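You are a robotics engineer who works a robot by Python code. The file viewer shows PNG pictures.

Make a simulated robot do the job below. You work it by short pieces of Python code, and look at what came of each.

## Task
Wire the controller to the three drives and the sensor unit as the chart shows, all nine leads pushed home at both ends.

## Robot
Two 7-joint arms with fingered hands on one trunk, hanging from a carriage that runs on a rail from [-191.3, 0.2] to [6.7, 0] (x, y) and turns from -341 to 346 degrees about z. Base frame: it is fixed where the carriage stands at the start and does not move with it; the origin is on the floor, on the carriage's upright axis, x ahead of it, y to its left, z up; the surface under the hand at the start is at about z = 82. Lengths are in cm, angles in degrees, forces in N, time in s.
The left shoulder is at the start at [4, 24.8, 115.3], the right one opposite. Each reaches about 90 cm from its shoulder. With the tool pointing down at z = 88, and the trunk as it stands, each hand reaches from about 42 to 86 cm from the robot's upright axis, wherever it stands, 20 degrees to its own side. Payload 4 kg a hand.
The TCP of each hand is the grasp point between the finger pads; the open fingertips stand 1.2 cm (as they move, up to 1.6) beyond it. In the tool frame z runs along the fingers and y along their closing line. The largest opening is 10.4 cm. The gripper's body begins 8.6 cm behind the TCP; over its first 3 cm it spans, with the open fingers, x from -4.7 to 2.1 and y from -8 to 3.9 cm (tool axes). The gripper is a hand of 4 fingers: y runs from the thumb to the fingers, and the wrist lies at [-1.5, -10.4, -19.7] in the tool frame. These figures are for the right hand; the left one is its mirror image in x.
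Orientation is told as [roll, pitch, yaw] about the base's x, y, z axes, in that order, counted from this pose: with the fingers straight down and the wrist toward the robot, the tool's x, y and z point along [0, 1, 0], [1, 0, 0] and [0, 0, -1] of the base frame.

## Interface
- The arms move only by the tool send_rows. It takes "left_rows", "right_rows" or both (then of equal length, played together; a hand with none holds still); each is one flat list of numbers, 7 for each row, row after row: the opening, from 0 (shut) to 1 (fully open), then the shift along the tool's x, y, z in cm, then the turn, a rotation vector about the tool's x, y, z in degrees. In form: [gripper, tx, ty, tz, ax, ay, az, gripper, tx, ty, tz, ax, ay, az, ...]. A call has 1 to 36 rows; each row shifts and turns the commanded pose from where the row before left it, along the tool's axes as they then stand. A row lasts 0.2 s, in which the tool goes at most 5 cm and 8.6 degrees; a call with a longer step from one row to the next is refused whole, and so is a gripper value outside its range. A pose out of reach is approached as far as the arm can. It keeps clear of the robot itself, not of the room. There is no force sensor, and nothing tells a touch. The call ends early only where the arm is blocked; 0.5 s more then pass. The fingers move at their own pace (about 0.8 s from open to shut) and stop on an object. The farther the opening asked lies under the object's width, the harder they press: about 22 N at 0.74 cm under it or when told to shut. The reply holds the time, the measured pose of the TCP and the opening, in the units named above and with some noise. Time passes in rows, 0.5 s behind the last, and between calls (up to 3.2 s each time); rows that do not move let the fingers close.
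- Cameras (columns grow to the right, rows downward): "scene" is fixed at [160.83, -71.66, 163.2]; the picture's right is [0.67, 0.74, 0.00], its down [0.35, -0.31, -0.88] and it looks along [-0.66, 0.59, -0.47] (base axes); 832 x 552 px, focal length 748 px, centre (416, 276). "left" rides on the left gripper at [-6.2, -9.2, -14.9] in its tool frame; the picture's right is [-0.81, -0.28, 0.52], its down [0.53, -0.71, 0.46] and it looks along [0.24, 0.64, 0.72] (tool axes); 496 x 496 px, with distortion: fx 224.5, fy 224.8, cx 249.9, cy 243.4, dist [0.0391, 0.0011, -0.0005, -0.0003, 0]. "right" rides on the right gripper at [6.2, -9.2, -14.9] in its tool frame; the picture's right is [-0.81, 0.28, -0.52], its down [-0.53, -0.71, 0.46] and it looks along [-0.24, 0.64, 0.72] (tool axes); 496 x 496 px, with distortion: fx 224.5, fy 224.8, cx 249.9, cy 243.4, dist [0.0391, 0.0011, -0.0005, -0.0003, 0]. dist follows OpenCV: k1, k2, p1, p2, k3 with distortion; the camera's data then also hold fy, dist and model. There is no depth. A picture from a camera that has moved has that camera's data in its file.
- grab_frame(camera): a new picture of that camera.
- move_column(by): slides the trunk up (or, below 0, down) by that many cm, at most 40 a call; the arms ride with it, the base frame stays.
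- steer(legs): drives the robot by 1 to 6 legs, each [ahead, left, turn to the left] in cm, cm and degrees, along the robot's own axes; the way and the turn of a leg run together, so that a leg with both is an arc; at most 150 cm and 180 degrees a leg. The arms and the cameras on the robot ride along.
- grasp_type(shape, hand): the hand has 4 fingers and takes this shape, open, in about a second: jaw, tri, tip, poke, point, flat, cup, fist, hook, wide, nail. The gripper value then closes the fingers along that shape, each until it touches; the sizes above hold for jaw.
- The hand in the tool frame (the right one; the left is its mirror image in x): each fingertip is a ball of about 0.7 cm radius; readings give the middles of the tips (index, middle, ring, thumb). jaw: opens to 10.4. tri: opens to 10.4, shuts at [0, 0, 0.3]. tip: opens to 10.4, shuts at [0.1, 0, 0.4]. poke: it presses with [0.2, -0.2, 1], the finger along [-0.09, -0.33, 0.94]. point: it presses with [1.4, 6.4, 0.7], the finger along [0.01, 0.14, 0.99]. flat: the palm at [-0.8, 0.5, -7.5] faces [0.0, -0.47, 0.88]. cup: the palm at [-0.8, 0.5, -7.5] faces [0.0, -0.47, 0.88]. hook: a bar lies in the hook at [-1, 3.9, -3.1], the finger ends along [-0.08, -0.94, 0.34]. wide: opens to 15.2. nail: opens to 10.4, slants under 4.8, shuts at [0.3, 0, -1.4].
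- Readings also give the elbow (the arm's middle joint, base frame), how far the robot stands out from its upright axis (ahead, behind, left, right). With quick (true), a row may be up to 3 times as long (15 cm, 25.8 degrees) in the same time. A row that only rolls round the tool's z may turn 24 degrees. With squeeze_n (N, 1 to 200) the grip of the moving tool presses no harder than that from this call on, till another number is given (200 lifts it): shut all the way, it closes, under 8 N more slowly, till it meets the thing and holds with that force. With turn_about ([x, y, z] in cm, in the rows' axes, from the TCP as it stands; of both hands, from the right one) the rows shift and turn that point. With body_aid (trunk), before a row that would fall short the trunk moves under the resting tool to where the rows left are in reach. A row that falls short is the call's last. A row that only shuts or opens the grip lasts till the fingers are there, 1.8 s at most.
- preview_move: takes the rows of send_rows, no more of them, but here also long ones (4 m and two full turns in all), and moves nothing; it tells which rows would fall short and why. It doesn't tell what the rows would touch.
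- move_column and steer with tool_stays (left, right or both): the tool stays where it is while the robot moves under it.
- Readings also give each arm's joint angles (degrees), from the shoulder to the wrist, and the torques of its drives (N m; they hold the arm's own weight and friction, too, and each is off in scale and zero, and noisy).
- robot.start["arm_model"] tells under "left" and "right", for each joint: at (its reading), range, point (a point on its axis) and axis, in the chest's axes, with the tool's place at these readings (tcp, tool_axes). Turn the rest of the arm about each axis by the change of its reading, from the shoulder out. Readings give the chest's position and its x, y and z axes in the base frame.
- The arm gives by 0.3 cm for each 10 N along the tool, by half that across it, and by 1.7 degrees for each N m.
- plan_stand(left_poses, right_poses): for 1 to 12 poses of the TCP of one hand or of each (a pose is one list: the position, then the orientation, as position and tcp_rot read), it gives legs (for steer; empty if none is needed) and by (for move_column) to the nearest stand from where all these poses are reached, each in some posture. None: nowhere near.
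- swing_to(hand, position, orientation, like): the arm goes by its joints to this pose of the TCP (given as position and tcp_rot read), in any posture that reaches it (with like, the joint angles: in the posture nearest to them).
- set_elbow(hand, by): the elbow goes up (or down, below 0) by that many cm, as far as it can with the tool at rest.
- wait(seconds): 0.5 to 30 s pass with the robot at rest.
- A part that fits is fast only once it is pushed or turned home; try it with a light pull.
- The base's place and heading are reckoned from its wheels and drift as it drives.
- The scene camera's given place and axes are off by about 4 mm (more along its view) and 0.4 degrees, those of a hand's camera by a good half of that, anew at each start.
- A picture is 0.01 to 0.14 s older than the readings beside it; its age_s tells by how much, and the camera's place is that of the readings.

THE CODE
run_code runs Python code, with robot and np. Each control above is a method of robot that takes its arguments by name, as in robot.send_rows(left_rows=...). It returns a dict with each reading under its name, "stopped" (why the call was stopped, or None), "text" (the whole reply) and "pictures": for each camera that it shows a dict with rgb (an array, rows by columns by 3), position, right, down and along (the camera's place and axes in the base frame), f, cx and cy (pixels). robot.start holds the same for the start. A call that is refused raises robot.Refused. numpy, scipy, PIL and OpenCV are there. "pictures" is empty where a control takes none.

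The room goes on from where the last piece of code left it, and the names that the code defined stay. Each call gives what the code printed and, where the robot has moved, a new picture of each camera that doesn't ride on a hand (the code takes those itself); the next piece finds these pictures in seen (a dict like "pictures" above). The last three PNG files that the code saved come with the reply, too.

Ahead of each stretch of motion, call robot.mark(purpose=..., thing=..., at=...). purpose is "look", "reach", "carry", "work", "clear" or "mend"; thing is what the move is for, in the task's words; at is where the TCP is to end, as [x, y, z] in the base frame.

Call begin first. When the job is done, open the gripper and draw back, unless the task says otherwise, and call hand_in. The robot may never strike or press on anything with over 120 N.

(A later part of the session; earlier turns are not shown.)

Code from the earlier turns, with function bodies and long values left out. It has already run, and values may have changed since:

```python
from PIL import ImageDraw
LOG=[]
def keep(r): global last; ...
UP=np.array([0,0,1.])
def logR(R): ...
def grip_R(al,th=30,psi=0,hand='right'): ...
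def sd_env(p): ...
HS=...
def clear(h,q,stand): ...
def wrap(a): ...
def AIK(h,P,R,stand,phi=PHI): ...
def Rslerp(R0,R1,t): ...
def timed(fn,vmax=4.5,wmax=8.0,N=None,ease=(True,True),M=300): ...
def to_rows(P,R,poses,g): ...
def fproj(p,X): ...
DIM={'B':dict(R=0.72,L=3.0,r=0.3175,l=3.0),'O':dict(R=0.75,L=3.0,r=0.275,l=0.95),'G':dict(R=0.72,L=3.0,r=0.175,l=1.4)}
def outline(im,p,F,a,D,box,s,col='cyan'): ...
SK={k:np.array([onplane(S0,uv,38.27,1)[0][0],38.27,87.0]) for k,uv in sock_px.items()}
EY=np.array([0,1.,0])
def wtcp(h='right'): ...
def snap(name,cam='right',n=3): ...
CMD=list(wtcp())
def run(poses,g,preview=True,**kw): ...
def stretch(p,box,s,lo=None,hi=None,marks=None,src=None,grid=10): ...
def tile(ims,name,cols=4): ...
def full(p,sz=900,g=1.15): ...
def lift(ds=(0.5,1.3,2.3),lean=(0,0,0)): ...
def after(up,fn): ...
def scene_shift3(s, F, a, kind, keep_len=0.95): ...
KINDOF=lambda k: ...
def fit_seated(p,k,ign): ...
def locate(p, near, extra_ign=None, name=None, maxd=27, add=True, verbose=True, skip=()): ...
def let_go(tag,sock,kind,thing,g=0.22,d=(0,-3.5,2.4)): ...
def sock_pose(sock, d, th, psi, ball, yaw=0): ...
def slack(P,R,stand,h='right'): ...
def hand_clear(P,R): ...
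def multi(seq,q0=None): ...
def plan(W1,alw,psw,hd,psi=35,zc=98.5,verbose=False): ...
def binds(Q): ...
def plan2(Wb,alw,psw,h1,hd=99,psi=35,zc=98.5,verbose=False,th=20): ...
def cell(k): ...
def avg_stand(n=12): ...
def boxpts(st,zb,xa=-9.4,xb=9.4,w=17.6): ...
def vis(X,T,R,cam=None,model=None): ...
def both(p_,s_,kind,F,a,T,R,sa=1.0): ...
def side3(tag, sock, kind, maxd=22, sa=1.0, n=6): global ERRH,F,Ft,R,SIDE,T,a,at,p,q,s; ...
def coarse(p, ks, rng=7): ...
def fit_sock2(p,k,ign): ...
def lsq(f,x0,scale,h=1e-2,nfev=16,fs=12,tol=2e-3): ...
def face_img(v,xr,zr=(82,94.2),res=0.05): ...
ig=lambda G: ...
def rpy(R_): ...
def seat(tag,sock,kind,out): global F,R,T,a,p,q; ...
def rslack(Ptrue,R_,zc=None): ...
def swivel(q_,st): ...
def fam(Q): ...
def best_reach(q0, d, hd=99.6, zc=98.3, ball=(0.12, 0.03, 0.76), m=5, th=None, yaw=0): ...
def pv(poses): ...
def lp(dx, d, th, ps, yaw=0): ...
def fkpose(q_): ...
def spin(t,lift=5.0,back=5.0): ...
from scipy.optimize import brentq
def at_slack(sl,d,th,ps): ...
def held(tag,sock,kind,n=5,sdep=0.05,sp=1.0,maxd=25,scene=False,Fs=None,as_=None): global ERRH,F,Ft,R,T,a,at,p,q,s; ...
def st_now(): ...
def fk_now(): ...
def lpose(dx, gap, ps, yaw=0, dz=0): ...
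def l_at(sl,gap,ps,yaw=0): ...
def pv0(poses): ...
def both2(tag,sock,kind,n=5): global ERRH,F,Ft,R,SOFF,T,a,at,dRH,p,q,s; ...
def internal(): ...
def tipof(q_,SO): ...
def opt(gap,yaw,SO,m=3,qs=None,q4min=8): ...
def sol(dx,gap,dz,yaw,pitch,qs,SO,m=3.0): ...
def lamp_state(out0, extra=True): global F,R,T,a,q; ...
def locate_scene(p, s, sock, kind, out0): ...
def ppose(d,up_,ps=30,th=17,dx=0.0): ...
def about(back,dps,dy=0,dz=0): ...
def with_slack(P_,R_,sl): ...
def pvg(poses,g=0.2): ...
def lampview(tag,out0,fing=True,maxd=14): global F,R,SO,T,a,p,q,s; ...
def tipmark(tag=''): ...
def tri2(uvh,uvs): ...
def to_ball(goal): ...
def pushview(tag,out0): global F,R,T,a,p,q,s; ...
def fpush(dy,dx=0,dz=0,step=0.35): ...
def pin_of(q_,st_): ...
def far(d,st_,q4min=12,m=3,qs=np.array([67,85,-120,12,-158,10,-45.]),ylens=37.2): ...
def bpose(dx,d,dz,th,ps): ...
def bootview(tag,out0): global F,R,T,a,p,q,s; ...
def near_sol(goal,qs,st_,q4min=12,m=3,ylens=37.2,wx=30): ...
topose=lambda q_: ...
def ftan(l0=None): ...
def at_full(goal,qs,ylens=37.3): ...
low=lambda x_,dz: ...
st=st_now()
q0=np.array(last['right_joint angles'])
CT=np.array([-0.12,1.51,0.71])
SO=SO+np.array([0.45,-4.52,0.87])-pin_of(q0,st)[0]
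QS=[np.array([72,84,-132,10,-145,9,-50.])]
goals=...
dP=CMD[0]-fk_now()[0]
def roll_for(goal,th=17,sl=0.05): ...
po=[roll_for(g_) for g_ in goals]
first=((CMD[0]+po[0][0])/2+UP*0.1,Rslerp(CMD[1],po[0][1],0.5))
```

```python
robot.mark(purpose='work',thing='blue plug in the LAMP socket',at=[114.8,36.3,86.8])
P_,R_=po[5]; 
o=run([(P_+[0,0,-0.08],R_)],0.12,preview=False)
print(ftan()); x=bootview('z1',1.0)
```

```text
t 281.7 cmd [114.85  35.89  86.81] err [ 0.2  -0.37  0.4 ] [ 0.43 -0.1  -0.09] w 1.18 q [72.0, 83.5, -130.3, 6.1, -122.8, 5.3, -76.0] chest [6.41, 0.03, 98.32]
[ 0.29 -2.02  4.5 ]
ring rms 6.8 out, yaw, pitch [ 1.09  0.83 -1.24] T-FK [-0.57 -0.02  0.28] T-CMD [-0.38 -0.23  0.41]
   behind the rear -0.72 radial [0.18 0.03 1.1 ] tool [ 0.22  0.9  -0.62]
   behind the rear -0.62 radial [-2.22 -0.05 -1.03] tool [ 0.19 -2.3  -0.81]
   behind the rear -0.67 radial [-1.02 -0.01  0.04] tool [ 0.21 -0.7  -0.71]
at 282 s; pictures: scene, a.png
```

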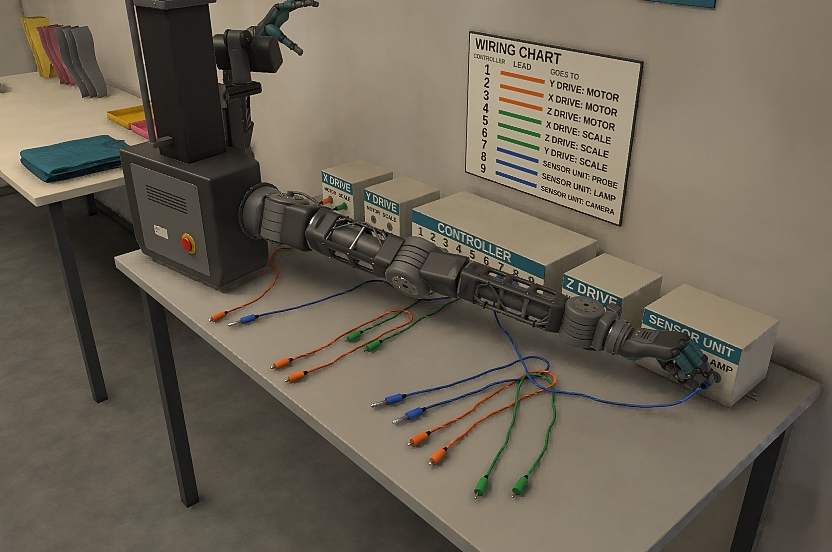

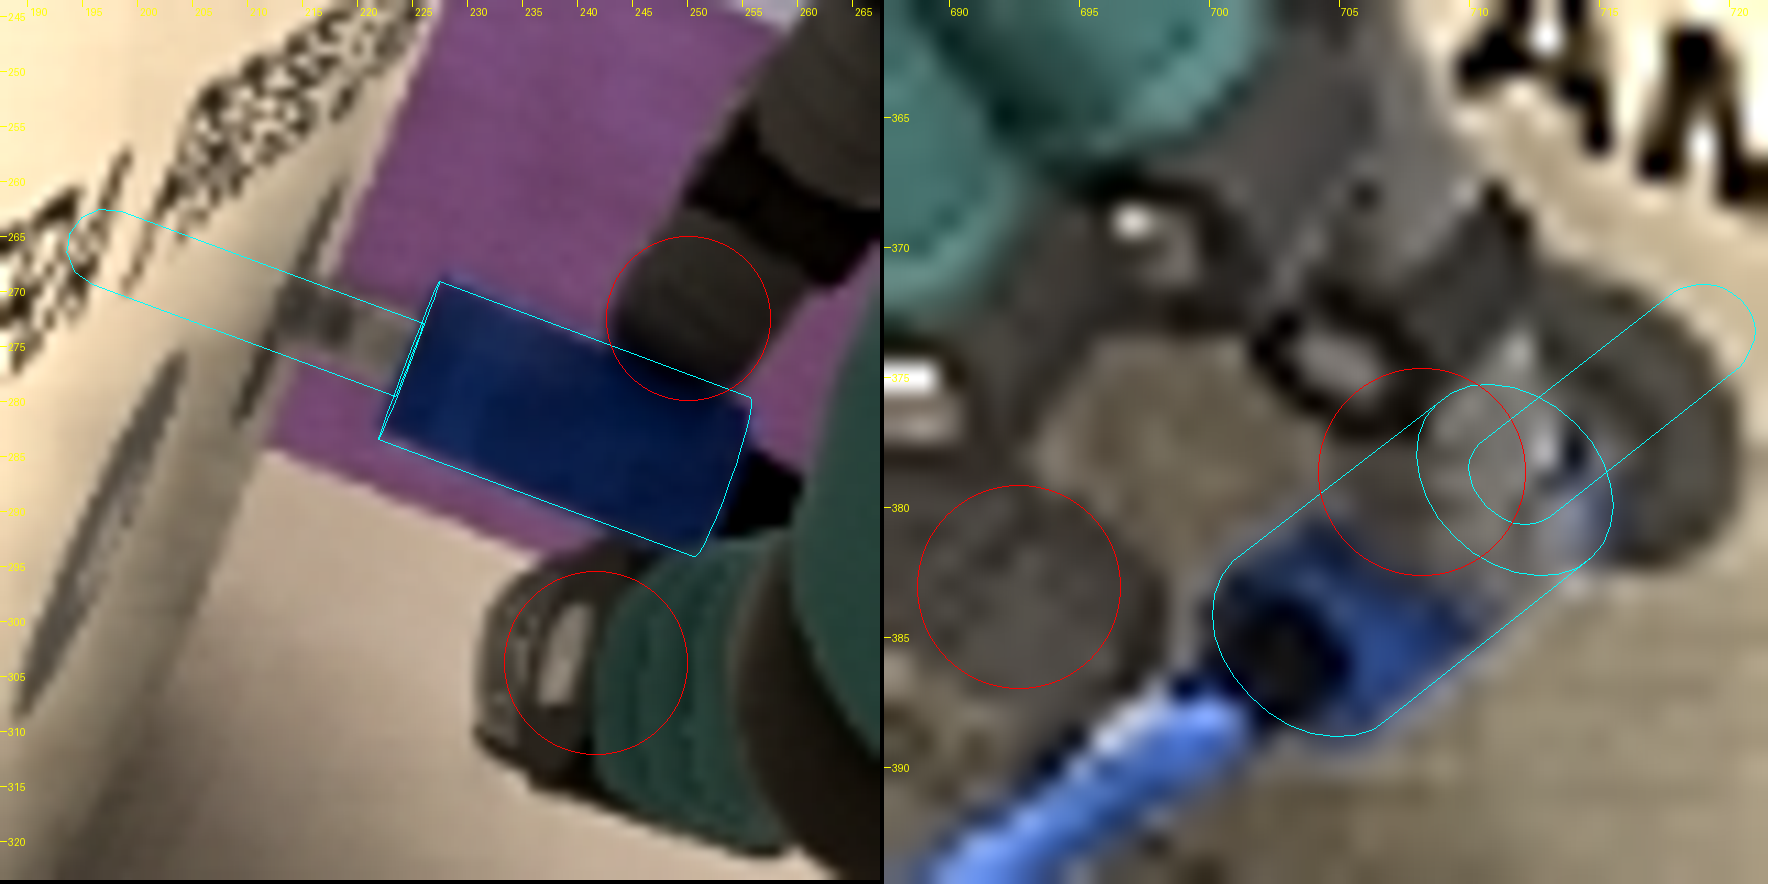

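```python
for l in LOG[-26:]:
    try:
        print('%.1f'%l['time'],np.round(l['right_fingertips'][0],2),np.round(l['right_fingertips'][3],2),'w',l['right_gripper_width'],np.round(l['right_joint angles']).astype(int),np.round(l['right_joint torques'],1))
    except Exception as e: print(e)
print(last['right_fingertips'])
for k,j in enumerate(robot.start['arm_model']['right']['joints'] if 'joints' in robot.start['arm_model']['right'] else []): print(k,j['range'])
```

```text
251.5 [0.15 0.98 0.4 ] [-0.09 -1.18  0.31] w 0.57 [  54   82 -116    4 -165   11  -32] [ 2.4 11.3  0.  -6.8 -0.1  0.   0.2]
252.1 [0.15 0.98 0.4 ] [-0.09 -1.18  0.31] w 0.57 [  55   82 -115    4 -163   12  -35] [ 2.3  9.1  0.3 -5.8 -0.1 -0.4  0.1]
253.6 [-0.01  1.79  0.43] [-0.1  -1.94  0.27] w 2.29 [  55   81 -115    4 -163   12  -35] [ 2.  14.   0.1 -8.5 -0.1  0.6  0.1]
255.2 [-0.01  1.79  0.43] [-0.1  -1.94  0.27] w 2.28 [  98   89  -95   11 -123   22 -134] [ 0.8 -3.3  1.3 -0.1 -0.2 -1.   0.1]
256.3 [-0.01  1.79  0.43] [-0.1  -1.94  0.27] w 2.28 [  96  109  -95   46 -137   30 -115] [-2.3 -3.2  6.  -0.3 -0.2 -0.8  0. ]
257.9 [ 1.45  6.74 -0.1 ] [ 1.87  3.4  -2.62] w 0.0 [  96  109  -95   46 -137   30 -115] [-2.8 -2.4  5.9 -0.9 -0.3 -0.8  0. ]
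259.0 [ 1.43  6.25 -0.06] [ 1.74  3.08 -2.76] w 9.6 [  96  109  -95   46 -137   30 -115] [-2.4 -2.6  5.9 -0.6 -0.3 -0.8 -0. ]
260.0 [ 1.43  6.25 -0.06] [ 1.74  3.08 -2.76] w 9.6 [  97  109  -98   47 -139   28 -110] [-2.5 -2.8  5.7 -0.9 -0.2 -0.8 -0. ]
261.5 [ 1.41  6.42 -0.03] [ 1.74  3.08 -2.76] w 0.0 [  96  107  -99   45 -139   28 -109] [-2.2 -2.9  5.4 -0.3 -0.3 -0.6  0. ]
262.7 [1.42 6.3  0.01] [ 1.74  3.08 -2.76] w 0.0 [ 102  111 -101   49 -143   30 -110] [-2.7 -5.2  6.1 -0.1 -0.3 -0.8 -0. ]
263.6 [1.42 6.3  0.01] [ 1.74  3.08 -2.76] w 0.0 [ 102  110 -102   48 -142   29 -109] [-2.9 -4.2  5.7  0.1 -0.4 -0.6  0.1]
264.5 [ 1.37  6.29 -0.03] [ 1.74  3.08 -2.76] w 0.0 [ 102  109 -102   47 -142   29 -109] [-2.  -5.9  5.3  0.7 -0.3 -0.8  0. ]
265.8 [1.41 6.25 0.04] [ 1.74  3.08 -2.76] w 9.62 [  98  105  -92   38 -132   29 -124] [-1.8 -3.4  4.9  0.4 -0.3 -1.   0. ]
266.7 [-0.06  5.83  0.21] [ 0.13 -5.51  0.17] w 9.9 [  98  105  -92   38 -133   29 -124] [-1.8 -3.1  4.8  0.3 -0.2 -0.8  0. ]
269.2 [0.01 1.86 0.39] [ 0.03 -1.87  0.31] w 1.89 [  88   89 -129   13 -137    9  -81] [ 0.4  0.   1.3 -6.4 -0.1 -0.1  0.1]
270.2 [0.01 1.86 0.39] [ 0.03 -1.87  0.31] w 1.89 [  85   88 -130   12 -140   10  -73] [ 0.8  2.3  0.9 -6.8 -0.1  0.1  0.1]
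271.3 [0.18 0.77 0.49] [ 0.05 -1.01  0.29] w 0.06 [  85   88 -130   12 -140   10  -73] [ 0.9  1.   0.6 -5.8 -0.  -0.3  0. ]
272.4 [0.03 0.68 0.43] [-0.09 -0.8   0.28] w 0.0 [  72   84 -134    9 -152   13  -45] [ 1.9  2.7  0.6 -6.2 -0.1 -0.4  0.3]
273.8 [-0.02  1.43  0.48] [-0.06 -1.34  0.29] w 1.37 [  76   84 -129    9 -139   13  -68] [ 1.4  5.2  0.3 -7.3 -0.2  0.1  0.1]
275.1 [0.16 1.04 0.42] [ 0.06 -0.75  0.31] w 0.3 [  76   84 -129    9 -139   13  -68] [ 1.6  4.   0.8 -6.9 -0.1 -0.2  0.1]
276.2 [0.06 0.99 0.35] [-0.15 -0.55  0.22] w 0.08 [  68   83 -134    8 -156   11  -37] [ 1.9  1.4  1.2 -6.2 -0.1 -1.   0.3]
277.0 [0.09 0.73 0.45] [-0.18 -0.01 -0.02] w 0.08 [  70   84 -134    8 -162    9  -30] [ 2.2 -6.2  1.1 -1.9 -0.1 -2.7  0.4]
278.9 [0.05 1.41 0.35] [-0.11 -1.47  0.28] w 1.26 [  68   84 -132    7 -142    7  -49] [ 0.9  8.9  0.3 -7.8 -0.   0.4  0.1]
279.8 [0.12 1.3  0.39] [-0.11 -1.47  0.28] w 1.15 [  96   91 -122   15 -128   10 -102] [ 0.2 -2.3  2.  -4.3 -0.2 -0.6  0. ]
281.0 [0.02 1.51 0.49] [-0.11 -1.47  0.28] w 1.27 [  82   86 -129    9 -124    7  -85] [ 2.  -4.6  0.8 -3.3  0.3 -2.1  0.2]
281.7 [0.02 1.73 0.5 ] [-0.11 -1.47  0.28] w 1.18 [  72   84 -130    6 -123    5  -76] [ 1.5  3.9  0.8 -4.5 -0.  -0.6  0. ]
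[[0.02, 1.73, 0.5], [-0.86, -0.28, -4.79], [-2.41, -0.76, -5.6], [-0.11, -1.47, 0.28]]
at 282 s; pictures: none, as the robot has not moved
```

```python
print(HS); st=st_now(); print(st)
def RA(phi,p):   # tool x up; plug axis = (0,-sin phi, cos phi) in the tool
    f,p_=np.radians(phi),np.radians(p); x=np.array([np.sin(p_),0,np.cos(p_)]); u=np.array([np.cos(p_),0,-np.sin(p_)])
    z=EY*np.cos(f)+u*np.sin(f); return np.array([x,np.cross(z,x),z]).T
def RB(be,p):
    b,p_=np.radians(be),np.radians(p); x=-np.array([np.sin(p_),0,np.cos(p_)]); u=np.array([np.cos(p_),0,-np.sin(p_)])
    z=EY*np.cos(b)+u*np.sin(b); return np.array([x,np.cross(z,x),z]).T
def show(name,R_,V,d,stand):
    P_=SK['lamp']-EY*d-SO-R_@np.array(V); Q=AIK('right',P_,R_,stand); 
    cam=P_+SO+R_@np.array([6.2,-9.2,-14.9]); W=P_+SO+R_@np.array([-1.5,-10.4,-19.7])
    print(name,'slack %.2f'%slack(P_,R_,stand),'cam',cam.round(1),'wrist',W.round(1),'n',len(Q),'handclear',hand_clear(P_+SO,R_).round(1))
    for sw in (0,30,60,90):
        c=[q_ for q_ in Q if q_[5]>0 and q_[0]>0 and q_[1]>0 and q_[2]<0] if len(Q) else []
        if c:
            e=[abs(wrap(swivel(q_,stand)[0]-sw)) for q_ in c]; q_=c[int(np.argmin(e))]; print('    sw %d'%swivel(q_,stand)[0],q_.round().astype(int),np.round(clear('right',q_,stand),1))
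for phi,p in ((18,12),(10,15),(25,15)): show('flat %d %d'%(phi,p),RA(phi,p),[0.3,10.6,-1.8],3.0,st)
for be,p in ((100,20),(110,22),(95,18)): show('jawB %d %d'%(be,p),RB(be,p),[-0.4,6.0,1.1],3.0,st)
```

```text
[[ -2.9    2.55  -3.2    0.9 ]
 [ -2.65  -0.7   -3.     0.85]
 [ -1.05   3.4   -2.9    0.9 ]
 [ -3.3    3.    -8.     1.4 ]
 [  1.1    3.    -8.     1.4 ]
 [  0.5    3.2   -3.3    0.9 ]
 [  0.    -3.    -2.5    0.9 ]
 [  0.3   -3.5   -6.5    1.7 ]
 [ -1.2   -1.    -9.5    3.3 ]
 [ -1.5   -5.6  -13.3    4.2 ]
 [  6.4   -9.8  -15.6    2.2 ]
 [  3.5   -7.5  -14.5    1.  ]]
(6.41, np.float64(99.63093014410364), 98.32)
flat 18 12 slack 3.94 cam [95.  29.5 97.3] wrist [90.8 25.3 90.3] n 173 handclear [ 0.9 -0.3  0.8  1.8  5.1  1.2 -1.5  1.3  2.8  2.8  8.   8.4  2.8]
    sw 1 [ 106  111 -110   50 -148    5  -26] [ 2.9 -1.4 24.8]
    sw 31 [  67  107 -100   50  125    9   89] [ 2.9 -1.4 25.1]
    sw 61 [ 22 107 -83  50 125  19 117] [ 2.9 -1.4 25.2]
    sw 76 [  0 108 -76  50 130  24 127] [ 2.9 -1.4 25.1]
flat 10 15 slack 3.05 cam [96.6 26.4 98.1] wrist [92.7 21.9 91.1] n 169 handclear [ 2.   1.3  1.9  2.2  6.3  2.2  0.3  3.4  3.4  3.5 11.3 11.4  3.7]
    sw 1 [ 104  111 -107   45  -26   11 -146] [ 3.8  0.5 24.7]
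    sw 31 [  70  108 -103   45   52   14  163] [ 3.8  0.5 25. ]
    sw 61 [ 31 107 -92  45  91  24 152] [ 3.8  0.5 25.2]
    sw 81 [  3 107 -84  45 107  31 154] [ 3.8  0.5 25.2]
flat 25 15 slack 3.98 cam [95.  32.4 98.5] wrist [90.  28.5 91.9] n 158 handclear [-0.1 -1.6 -0.   2.4  3.9  0.3 -3.1 -0.5  1.7  2.4  5.9  5.8  4.4]
    sw -1 [ 109  108 -109   50 -150   16  -24] [ 4.5 -2.9 25. ]
    sw 18 [  80  106  -99   50 -161   13    6] [ 4.5 -3.  25.3]
    sw 58 [ 16 107 -74  50 160  13  83] [ 4.5 -3.  25.1]
    sw 68 [  2 108 -70  50 153  15  99] [ 4.5 -3.  25. ]
jawB 100 20 slack 1.22 cam [96.6 23.7 86.8] wrist [94.6 23.3 95.7] n 172 handclear [4.7 7.9 3.9 2.9 2.9 4.  5.3 5.6 4.7 7.2 2.8 6.2 8.3]
    sw 0 [ 98 103 -99  32 -90  16 100] [ 8.   2.9 25.4]
    sw 30 [ 60 103 -90  32 -48   8  86] [ 8.4  2.9 25.5]
    sw 60 [ 21 103 -81  32  41   8  25] [ 8.4  2.9 25.4]
    sw 75 [  3 104 -78  32  70  11  11] [ 8.4  2.9 25.4]
jawB 110 22 slack 1.48 cam [94.9 27.  88.2] wrist [93.2 27.6 97.2] n 175 handclear [3.8 7.  3.1 1.2 1.2 3.1 6.  6.4 2.6 4.7 4.2 7.4 5.9]
    sw 0 [  94  101  -94   34 -125   25  135] [ 6.1  1.4 25.6]
    sw 30 [  45  102  -75   34 -106   17  145] [ 6.1  1.4 25.5]
    sw 60 [  6 105 -66  34 -78   9 147] [ 6.1  1.4 25.3]
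    sw 65 [  1 105 -66  34 -71   7 144] [ 6.1  1.4 25.3]
jawB 95 18 slack 0.78 cam [97.7 22.1 85.8] wrist [95.4 21.3 94.6] n 158 handclear [5.1 7.6 4.3 3.7 3.7 4.4 4.9 5.1 5.7 6.4 1.7 5.3 7.1]
    sw 0 [ 103  103 -104   28  -57   15   64] [ 7.2  1.8 25.4]
    sw 29 [ 69 102 -99  28  -2  12  38] [ 7.3  1.9 25.5]
    sw 59 [ 31 101 -91  28  54  15  10] [ 7.3  1.9 25.6]
    sw 79 [  5 101 -85  28  80  19   4] [ 7.3  1.9 25.5]
at 282 s; pictures: none, as the robot has not moved
```

```python
import linecache
ks=sorted([k for k in linecache.cache if 'code' in k and len(k)<20],key=lambda s:(len(s),s))
st=st_now(); Bc=CMD[0]+CMD[1]@CT; print('ball cmd',Bc,'slack',slack(*CMD,st),'actual slack',slack(*fk_now(),st), 'internal',internal())
def bpose(dy,dz,ps,sl,th=17):
    R_=grip_R(90,th,ps); f=lambda dx: slack(Bc+[dx,dy,dz]-R_@CT,R_,st)-sl
    dx=brentq(f,-15,5); return Bc+[dx,dy,dz]-R_@CT,R_
VF=np.array([0.3,10.6,-1.8])
def flatpose(dx,d,dz,phi=12,p_=15,V=None):
    R_=RA(phi,p_); return SK['lamp']+[dx,-d,dz]-SO-R_@(VF if V is None else V),R_
Pe,Re=flatpose(-2.0,10.0,2.5); print(Pe,slack(Pe,Re,st),np.degrees(np.linalg.norm(logR(Re@grip_R(90,17,28).T))))
for sl in (0.0,-0.04,-0.1):
    w=[bpose(-0.4,0.9,43,0.03),bpose(-0.9,1.7,38,0.0),bpose(-1.6,2.5,32,sl),bpose(-2.3,3.0,28,sl),bpose(-2.7,3.2,27,0.15)]
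    Pm,Rm=w[-1]; rest=timed(lambda t:(Pm+(Pe-Pm)*t,Rslerp(Rm,Re,t)),M=40)
    print(sl,len(rest),pvg(w+rest,0.12))
print([ (P_+R_@CT+SO-SK['lamp']).round(1).tolist() for P_,R_ in w+rest]); print([round(slack(*x_,st),1) for x_ in w+rest]); print([hand_clear(P_+SO,R_).min().round(1) for P_,R_ in w+rest])
print(robot.preview_move(right_rows=to_rows(CMD[0],CMD[1],w+rest,0.12))['text'])
```

```text
ball cmd [116.42  35.98  87.36] slack 0.14240641069778803 actual slack 0.0476248340577996 internal [114.85  35.91  86.85]
[104.96  32.7   91.65] 6.730634074612745 79.89860696327167
0.0 12 every row is in reach
-0.04 12 every row is in reach
-0.1 12 every row is in reach
[[-0.0, -3.2, 1.4], [-0.3, -3.7, 2.2], [-0.9, -4.4, 3.0], [-1.5, -5.1, 3.5], [-1.9, -5.5, 3.7], [-2.3, -5.5, 3.7], [-3.1, -5.5, 3.8], [-3.8, -5.6, 3.8], [-4.6, -5.6, 3.8], [-5.4, -5.6, 3.9], [-6.1, -5.7, 3.9], [-6.9, -5.7, 4.0], [-7.7, -5.7, 4.0], [-8.5, -5.7, 4.1], [-9.3, -5.7, 4.2], [-9.9, -5.7, 4.2], [-10.2, -5.7, 4.3]]
[np.float64(0.0), np.float64(0.0), np.float64(-0.1), np.float64(-0.1), np.float64(0.1), np.float64(0.5), np.float64(1.0), np.float64(1.6), np.float64(2.2), np.float64(2.8), np.float64(3.4), np.float64(4.1), np.float64(4.7), np.float64(5.3), np.float64(5.9), np.float64(6.5), np.float64(6.7)]
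[np.float64(-0.6), np.float64(0.2), np.float64(2.7), np.float64(4.6), np.float64(5.1), np.float64(5.3), np.float64(5.5), np.float64(5.6), np.float64(5.8), np.float64(5.9), np.float64(6.1), np.float64(6.2), np.float64(6.4), np.float64(6.4), np.float64(5.9), np.float64(5.1), np.float64(4.7)]
every row is in reach
right fingertips at the last pose, as now bent (base frame): [[106.7, 32.8, 91.2], [103.5, 28.1, 91.2], [102.5, 27.4, 89.7], [103.6, 33.3, 92.1]]
at 282 s; pictures: scene
```

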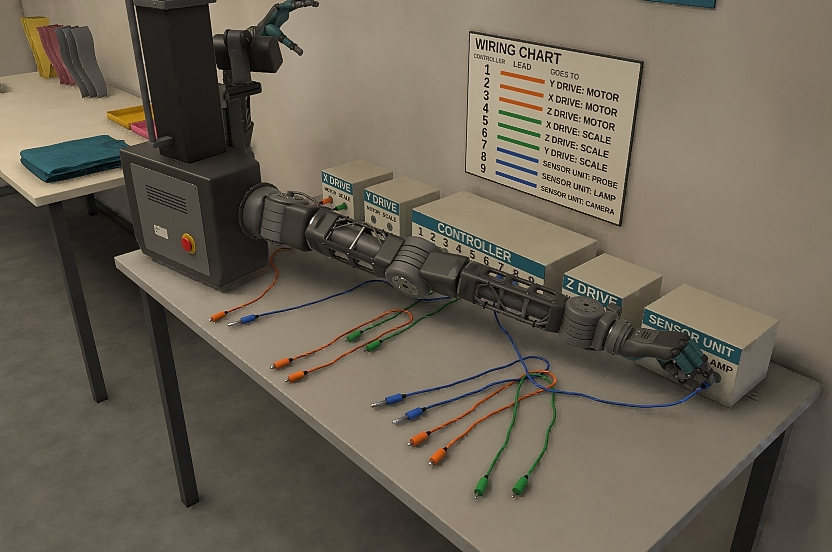

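```python
robot.mark(purpose='mend',thing='blue plug in the LAMP socket, change to two flat fingers astride its cord',at=[float(v) for v in Pe])
w=[bpose(-0.4,0.9,43,0.05),bpose(-0.9,1.7,38,0.0),bpose(-1.6,2.5,32,-0.04),bpose(-2.3,3.0,28,-0.04),bpose(-2.7,3.2,27,0.15)]
Pm,Rm=w[-1]; rest=timed(lambda t:(Pm+(Pe-Pm)*t,Rslerp(Rm,Re,t)),M=40)
r=run(w+rest[:6],0.12)
q_=np.array(last['right_joint angles']); print(swivel(q_,st_now()),clear('right',q_,st_now()))
if r is not None and q_[3]>25 and clear('right',q_,st_now())[0]>2:
    r=run(rest[6:],0.12); q_=np.array(last['right_joint angles']); print(swivel(q_,st_now()),clear('right',q_,st_now()))
```

```text
t 284.7 cmd [108.91  32.94  91.09] err [ 0.11 -0.17  0.05] [ 0.08 -0.05  0.08] w 1.02 q [147.4, 112.9, -88.4, 46.5, -133.1, 43.5, -132.4] chest [6.32, 0.02, 98.31]
(np.float64(-58.86435455172737), np.float64(10.488550682612063)) (np.float64(0.9090769613813423), np.float64(6.218870162931973), np.float64(24.54567344447073))
at 285 s; pictures: scene
```

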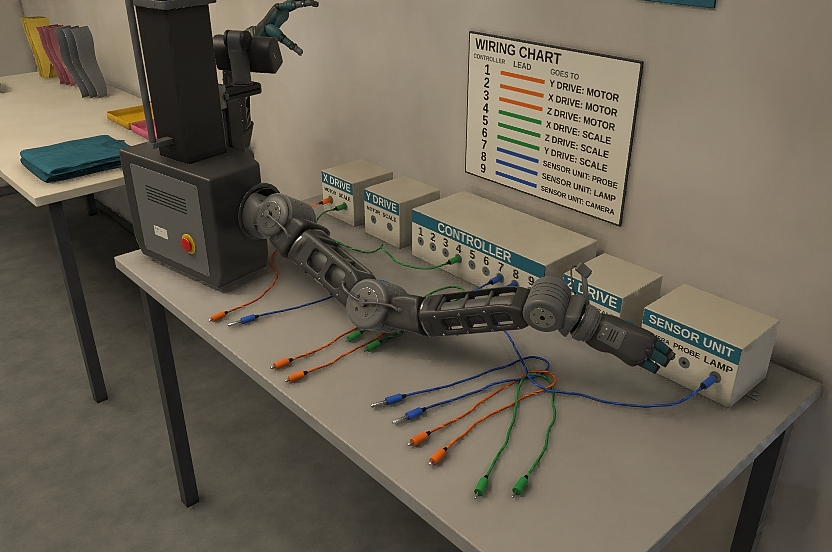

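```python
st=st_now(); print(last['right_elbow'] if 'right_elbow' in last else [k for k in last if 'elbow' in k])
def tab(P_,R_,stand,sws=(-60,-45,-30,-15,0,15,30,45)):
    Q=AIK('right',P_,R_,stand); c=[q_ for q_ in Q if q_[0]>0 and q_[1]>0 and q_[2]<0]
    print('slack %.1f'%slack(P_,R_,stand))
    for sw in sws:
        for sg in (1,-1):
            cc=[q_ for q_ in c if q_[5]*sg>0]
            if not cc: continue
            e=[abs(wrap(swivel(q_,stand)[0]-sw)) for q_ in cc]; q_=cc[int(np.argmin(e))]
            if min(e)<6: print('    sw %d'%swivel(q_,stand)[0],q_.round().astype(int),np.round(clear('right',q_,stand),1))
tab(*CMD,st); tab(Pe,Re,st,(-45,-30,-15,0,15)); tab(*flatpose(0.5,3,0),st,(-45,-30,-15,0,15))
s2=(st[0],st[1],st[2]+5); tab(Pe,Re,s2,(-60,-45,-30,-15,0)); tab(*flatpose(0.5,3,0),s2,(-60,-45,-30,-15,0))
```

```text
[61.8, 8.12, 89.9]
slack 3.4
    sw -60 [ 149  113  -89   47 -134   44 -133] [ 0.7  6.2 24.5]
    sw -60 [149 113 -89  47  46 -44  47] [ 0.7  6.2 24.5]
    sw -45 [ 133  113  -88   47 -124   40 -127] [ 2.4  6.2 24.5]
    sw -45 [133 113 -88  47  56 -40  53] [ 2.4  6.2 24.5]
    sw -30 [ 118  113  -87   47 -114   35 -123] [ 4.6  6.2 24.5]
    sw -30 [118 113 -87  47  66 -35  57] [ 4.6  6.2 24.5]
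    sw -15 [ 102  114  -87   47 -103   29 -119] [ 7.1  6.2 24.4]
    sw -15 [102 114 -87  47  77 -29  61] [ 7.1  6.2 24.4]
    sw 0 [  87  114  -87   47  -91   24 -118] [ 9.4  6.2 24.4]
    sw 0 [ 87 114 -87  47  89 -24  62] [ 9.4  6.2 24.4]
    sw 14 [  72  114  -87   47  -75   18 -120] [ 9.4  6.2 24.3]
    sw 14 [ 72 114 -87  47 105 -18  60] [ 9.4  6.2 24.3]
    sw 29 [  57  115  -87   47  -51   13 -129] [ 9.4  6.2 24.3]
    sw 29 [ 57 115 -87  47 129 -13  51] [ 9.4  6.2 24.3]
    sw 44 [  43  115  -87   47  -13   10 -154] [ 9.4  6.2 24.2]
    sw 39 [ 48 115 -87  47 152 -10  36] [ 9.4  6.2 24.3]
slack 6.6
    sw -42 [ 135  127  -92   62 -104   30 -106] [-2.9  4.8 22.1]
    sw -42 [135 127 -92  62  76 -30  74] [-2.9  4.8 22.1]
    sw -27 [ 121  126  -94   62  -94   23 -103] [ 0.2  4.8 22.2]
    sw -27 [121 126 -94  62  86 -23  77] [ 0.2  4.8 22.2]
    sw -12 [ 108  126  -96   62  -79   15 -104] [ 3.8  4.8 22.3]
    sw -12 [108 126 -96  62 101 -15  76] [ 3.8  4.8 22.3]
    sw 2 [  94  125  -97   62  -51    8 -120] [ 6.4  4.8 22.5]
    sw 2 [ 94 125 -97  62 129  -8  60] [ 6.4  4.8 22.5]
    sw 12 [  85  124  -98   62   -8    6 -154] [ 6.4  4.8 22.7]
    sw 17 [  80  124  -99   62 -160   -6    2] [ 6.4  4.8 22.8]
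slack 2.8
    sw -43 [ 148  115 -106   43  -97   24 -116] [-0.7  0.  24.2]
    sw -43 [ 148  115 -106   43   83  -24   64] [-0.7  0.  24.2]
    sw -28 [ 134  113 -108   43  -83   19 -116] [ 1.3  0.  24.4]
    sw -28 [ 134  113 -108   43   97  -19   64] [ 1.3  0.  24.4]
    sw -13 [ 120  112 -108   43  -64   14 -122] [ 3.6  0.  24.7]
    sw -13 [ 120  112 -108   43  116  -14   58] [ 3.6  0.  24.7]
    sw 1 [ 105  110 -108   43  -33   10 -139] [ 3.9  0.  24.9]
    sw 1 [ 105  110 -108   43  147  -10   41] [ 3.9  0.  24.9]
    sw 11 [  94  109 -107   43   -2    8 -161] [ 3.9  0.  25. ]
slack 6.1
    sw -59 [ 152  130  -93   59 -110   34 -117] [-2.3  4.8 21.4]
    sw -59 [152 130 -93  59  70 -34  63] [-2.3  4.8 21.4]
    sw -44 [ 140  129  -97   59 -101   27 -113] [-0.1  4.8 21.6]
    sw -44 [140 129 -97  59  79 -27  67] [-0.1  4.8 21.6]
    sw -29 [ 128  128 -100   59  -89   20 -112] [ 2.8  4.8 21.8]
    sw -29 [ 128  128 -100   59   91  -20   68] [ 2.8  4.8 21.8]
    sw -14 [ 116  126 -103   59  -71   13 -116] [ 6.2  4.8 22.2]
    sw -14 [ 116  126 -103   59  109  -13   64] [ 6.2  4.8 22.2]
    sw 0 [ 103  124 -106   59  -32    7 -143] [ 6.4  4.8 22.6]
    sw 0 [ 103  124 -106   59  148   -7   37] [ 6.4  4.8 22.6]
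slack 2.0
    sw -59 [ 165  119 -107   39 -101   26 -130] [ 1.4  0.  23.7]
    sw -59 [ 165  119 -107   39   79  -26   50] [ 1.4  0.  23.7]
    sw -44 [ 155  117 -112   39  -87   21 -130] [ 2.7  0.  23.9]
    sw -44 [ 155  117 -112   39   93  -21   50] [ 2.7  0.  23.9]
    sw -29 [ 144  115 -116   39  -71   17 -132] [ 3.9  0.  24.2]
    sw -29 [ 144  115 -116   39  109  -17   48] [ 3.9  0.  24.2]
    sw -14 [ 133  112 -120   39  -47   13 -142] [ 3.9  0.  24.5]
    sw -14 [ 133  112 -120   39  133  -13   38] [ 3.9  0.  24.5]
    sw 0 [ 120  110 -123   39  -12   10 -163] [ 3.9  0.  24.8]
    sw -4 [ 125  111 -122   39  155  -11   25] [ 3.9  0.  24.7]
at 285 s; pictures: none, as the robot has not moved
```

```python
r=keep(robot.move_column(by=4.0)); CMD[:]=wtcp(); print(r['time'],r['chest position'],CMD[0])
r=keep(robot.set_elbow(hand='right',by=7.0)); print(r['text'][:0],r['time'],r['right_joint angles'],r['right_elbow'] if 'right_elbow' in r else ''); CMD[:]=wtcp()
for v in ([0.3,11.3,-1.2],[4.9,2,-4],[4.9,-3,-1],[-4,11,-1.5],[0,-6,1]): X=CMD[0]+SO+CMD[1]@np.array(v); print(v,X.round(1),sd_env(X[None]).round(1))
if min(sd_env((CMD[0]+SO+CMD[1]@np.array(v))[None])[0] for v in ([0.3,11.3,-1.2],[4.9,2,-4],[4.9,-3,-1],[-4,11,-1.5],[0,-6,1]))>1.5:
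    r=keep(robot.grasp_type(shape='flat',hand='right')); print(r['time'],r['right_fingertips'],r['right_gripper_width'])
    p=snap('Rf0',n=3); full(p,992).save('a.png')
```

```text
285.9 [6.35, 0.06, 102.44] [109.02  32.77  95.24]
 287.8 [102.4, 113.8, -87.6, 46.5, -102.5, 28.6, -119.6] [62.47, 3.39, 100.81]
[0.3, 11.3, -1.2] [119.1  29.6  97.5] [9.6]
[4.9, 2, -4] [109.5  32.2 101.6] [9.6]
[4.9, -3, -1] [105.5  35.7  99.3] [5.6]
[-4, 11, -1.5] [118.6  26.9  94.2] [11.9]
[0, -6, 1] [103.   35.   93.8] [3.7]
288.6 [[0.91, 9.29, -2.18], [-1.05, 10.42, -1.69], [-3.17, 9.13, -1.71], [4.64, 5.39, -4.66]] 9.61
at 289 s; pictures: scene, a.png
```

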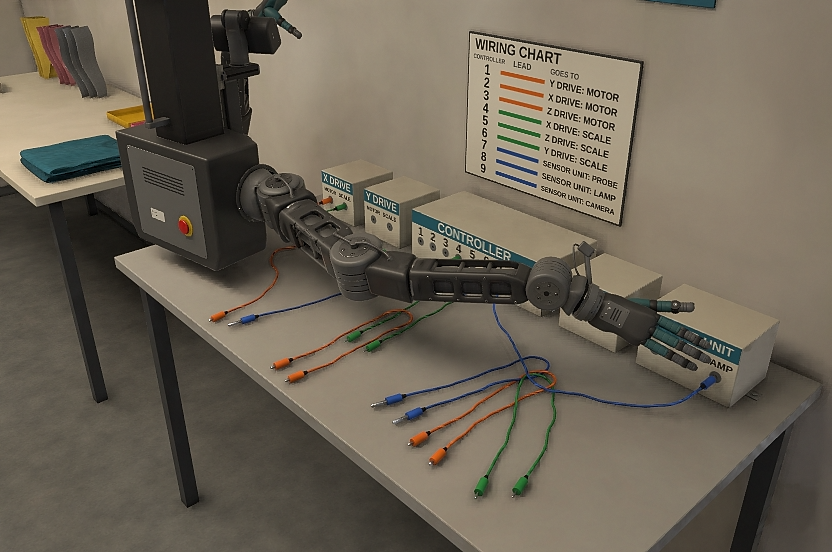

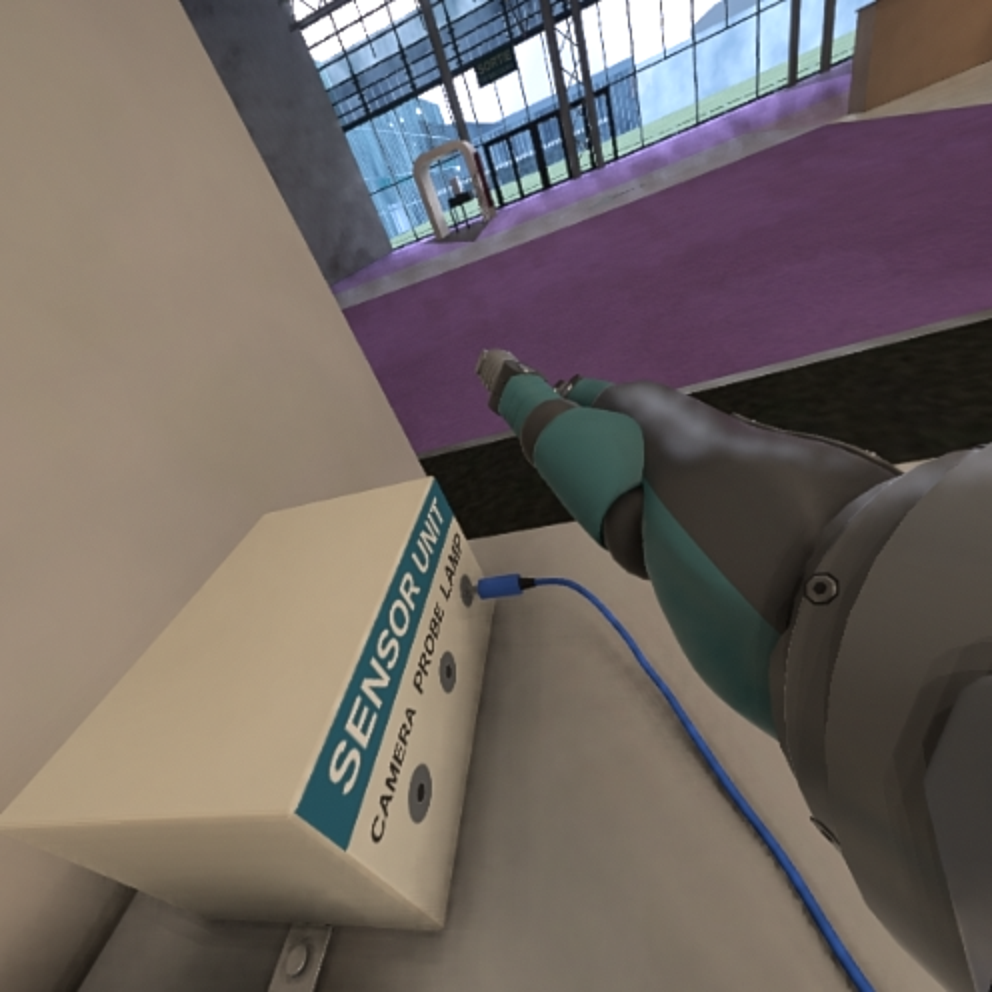

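```python
tp=np.array(last['right_fingertips']); print(tp)
VF=np.array([-0.07,9.04,-2.44]); SO=np.array([-0.25,0.0,-0.1]); st=st_now()   # SO: true minus joint-based place
P1,R1=flatpose(-3.3,6.4,3.0,18,13); P2,R2=flatpose(-3.2,6.2,-0.15,18,13)
print(slack(P1,R1,st),slack(P2,R2,st),slack(*flatpose(0,3,0,18,13),st),np.degrees(np.linalg.norm(logR(R1@CMD[1].T))))
robot.mark(purpose='reach',thing='cord behind the blue plug in the LAMP socket',at=[float(v) for v in P2])
f0=CMD[0]+CMD[1]@VF; f1=P1+R1@VF; R0_=CMD[1].copy()
def fn(t): R_=Rslerp(R0_,R1,t); return f0+(f1-f0)*t-R_@VF,R_
w=timed(fn,M=40); print(len(w),[round(slack(*x_,st),1) for x_ in w],pvg(w,1.0))
r=run(w,1.0)
q_=np.array(last['right_joint angles']); print(swivel(q_,st_now()),clear('right',q_,st_now()),last['right_fingertips'])
```

```text
[[ 0.91  9.29 -2.18]
 [-1.05 10.42 -1.69]
 [-3.17  9.13 -1.71]
 [ 4.64  5.39 -4.66]]
6.34714144017277 5.674635511042709 1.8728596656707595 37.389779103077956
6 [np.float64(3.8), np.float64(4.5), np.float64(5.2), np.float64(5.8), np.float64(6.2), np.float64(6.3)] every row is in reach
t 290.8 cmd [105.47  37.57  91.66] err [ 0.   -0.08 -0.02] [ 0.4   0.34 -0.13] w 9.61 q [125.9, 121.9, -107.4, 59.9, -130.2, 13.9, -64.1] chest [6.42, 0.06, 102.66]
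(np.float64(-21.311733810380467), np.float64(14.175738505487143)) (np.float64(4.124275688458678), np.float64(1.6173732180626872), np.float64(23.05456096727589)) [[1.22, 9.66, -2.49], [-1.12, 10.54, -2.02], [-3.25, 9.67, -2.44], [4.04, 5.52, -4.68]]
at 291 s; pictures: scene
```

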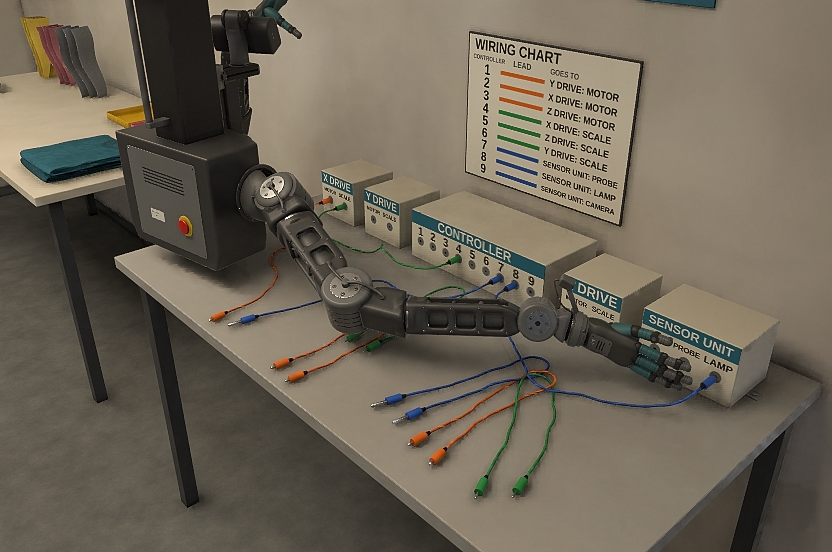

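```python
p=snap('Rf1',n=3); s=snap('Sf1','scene',16); print(last['right_fingertips'])
P_,A_=fk_now(); tp=np.array(last['right_fingertips'])
box=(645,315,735,405); sc=11; im=stretch(s,box,sc,grid=10); d=ImageDraw.Draw(im)
for t_ in tp:
    X=P_+SO+A_@t_; u=fproj(s,X)[0]; rr=0.7*s['f']/((X-s['position'])@s['R'][:,2])*sc; X_,Y_=(u[0]-box[0]+.5)*sc,(u[1]-box[1]+.5)*sc; d.ellipse([X_-rr,Y_-rr,X_+rr,Y_+rr],outline='red')
outline(im,s,SK['lamp']-EY*1.09,EY,DIM['B'],box,sc)
tile([im,full(p,992)],'a.png',2); print(s['f']/((X-s['position'])@s['R'][:,2]))
```

```text
[[1.22, 9.66, -2.49], [-1.12, 10.54, -2.02], [-3.25, 9.67, -2.44], [4.04, 5.52, -4.68]]
5.9091372484315325
at 291 s; pictures: a.png
```

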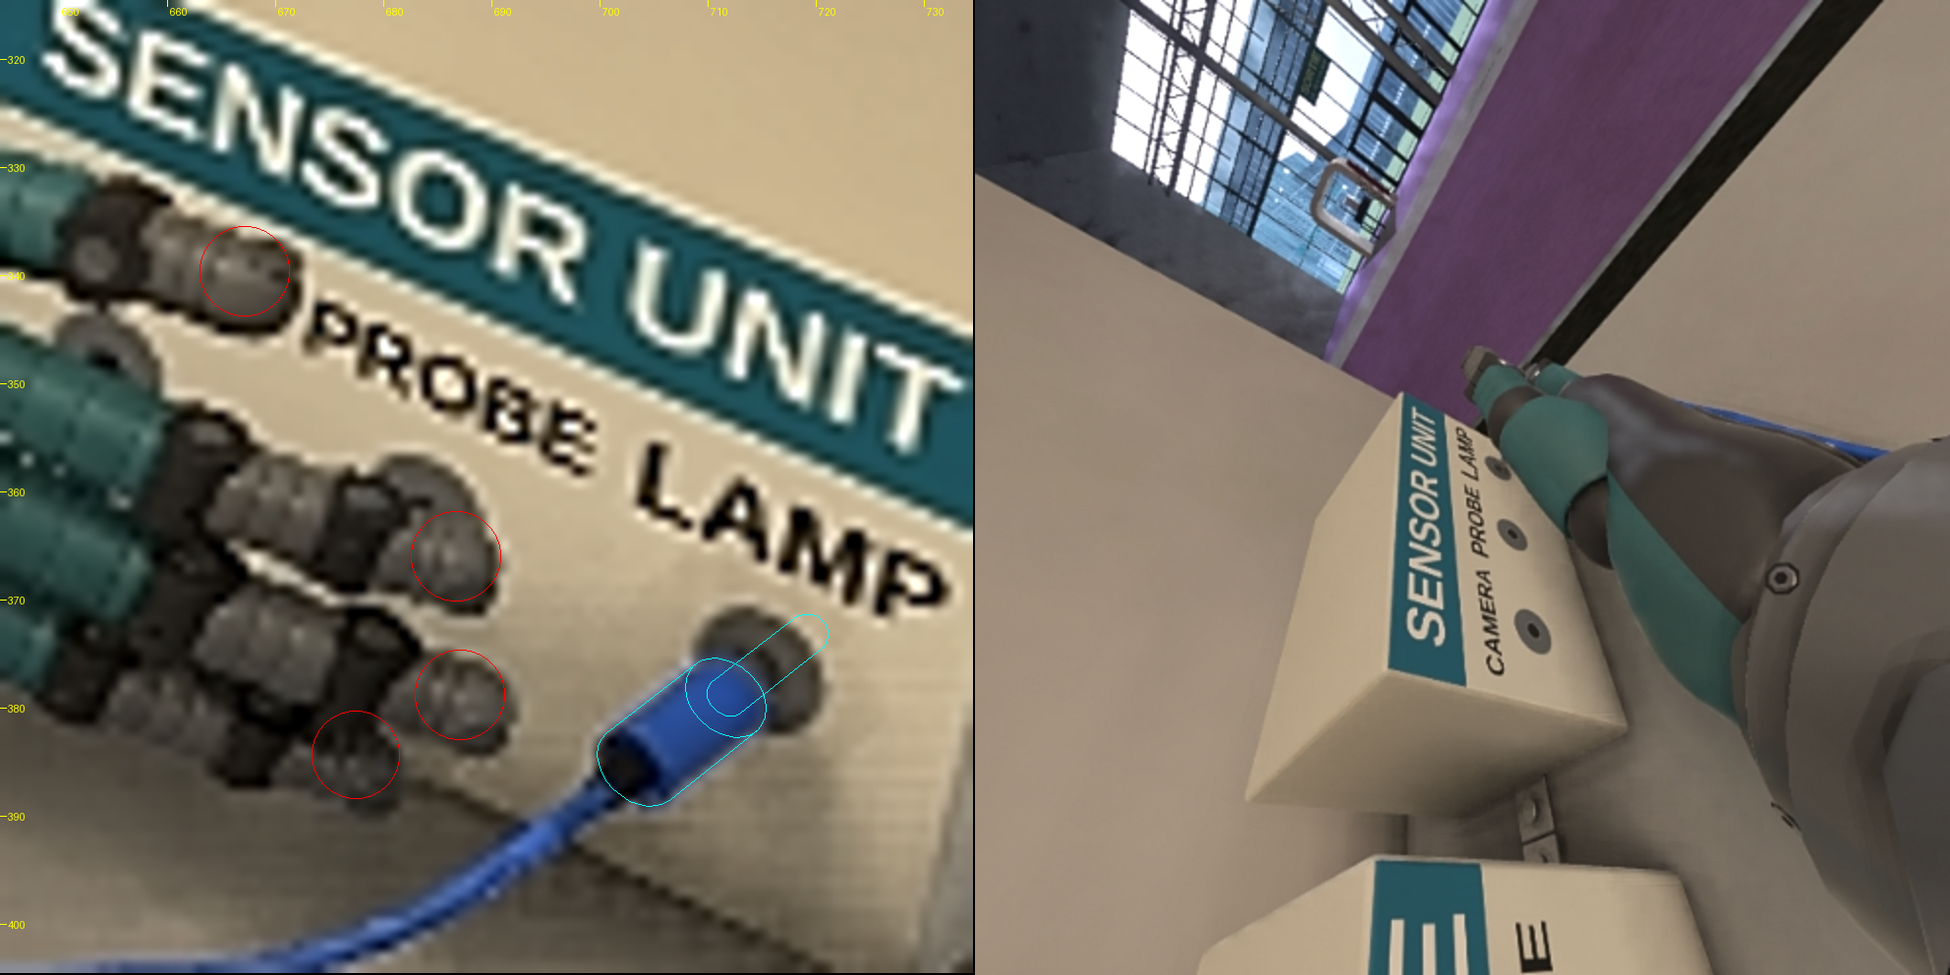

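```python
VF=np.array([-2.19,8.72,-3.09]); SO=np.array([-0.18,0.0,-0.22]); st=st_now()
print('fork now',(CMD[0]+SO+CMD[1]@VF-SK['lamp']).round(2))
w=[flatpose(-3.2,6.35,0.55,18,13),flatpose(-1.7,6.25,0.17,18.5,13),flatpose(-0.5,6.15,-0.1,19,13),flatpose(0,6.1,-0.2,19,13)]
print([round(slack(*x_,st),2) for x_ in w],slack(*flatpose(0,1.7,0,19,13),st),hand_clear(flatpose(0,2.0,0,19,13)[0]+SO,w[-1][1]).round(1))
r=run(w,1.0)
q_=np.array(last['right_joint angles']); print(swivel(q_,st_now()),clear('right',q_,st_now()),last['right_fingertips']); ref=last
def forkview(tag,out0=1.09):
    global p,s
    p=snap('R'+tag,n=3); s=snap('S'+tag,'scene',16); P_,A_=fk_now(); tp=np.array(last['right_fingertips'])
    box=(672,350,737,410); sc=15; im=stretch(s,box,sc,grid=10); d=ImageDraw.Draw(im)
    for t_ in tp:
        X=P_+SO+A_@t_; u=fproj(s,X)[0]; rr=0.7*s['f']/((X-s['position'])@s['R'][:,2])*sc; X_,Y_=(u[0]-box[0]+.5)*sc,(u[1]-box[1]+.5)*sc; d.ellipse([X_-rr,Y_-rr,X_+rr,Y_+rr],outline='red')
    outline(im,s,SK['lamp']-EY*out0,EY,DIM['B'],box,sc)
    c=np.round(fproj(p,SK['lamp'])[0]); b2=(c[0]-45,c[1]-45,c[0]+55,c[1]+45)
    tile([im,stretch(p,b2,10,grid=10)],'a.png',2); print('fork',(P_+SO+A_@VF-SK['lamp']).round(2))
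forkview('f2')
```

```text
fork now [-4.2  -6.92  0.93]
[np.float64(5.18), np.float64(3.69), np.float64(2.51), np.float64(2.0)] 0.8830376146569705 [-0.9 -2.1 -0.9  3.3  3.3 -0.6 -3.4 -0.5  1.5  2.8  7.3  6.9  5.2]
t 292.2 cmd [109.77  38.52  90.51] err [-0.2   0.17 -0.08] [0.26 0.14 0.21] w 9.61 q [86.6, 103.5, -115.7, 38.2, -102.6, -7.4, -46.8] chest [6.41, 0.04, 102.66]
(np.float64(27.795743253213885), np.float64(8.133379496064242)) (np.float64(5.159781195239143), np.float64(0.5076237058068059), np.float64(25.378616636397773)) [[1.22, 9.66, -2.49], [-1.12, 10.54, -2.02], [-3.25, 9.67, -2.44], [4.04, 5.52, -4.68]]
fork [-0.1 -5.8 -0.3]
at 292 s; pictures: scene, a.png
```

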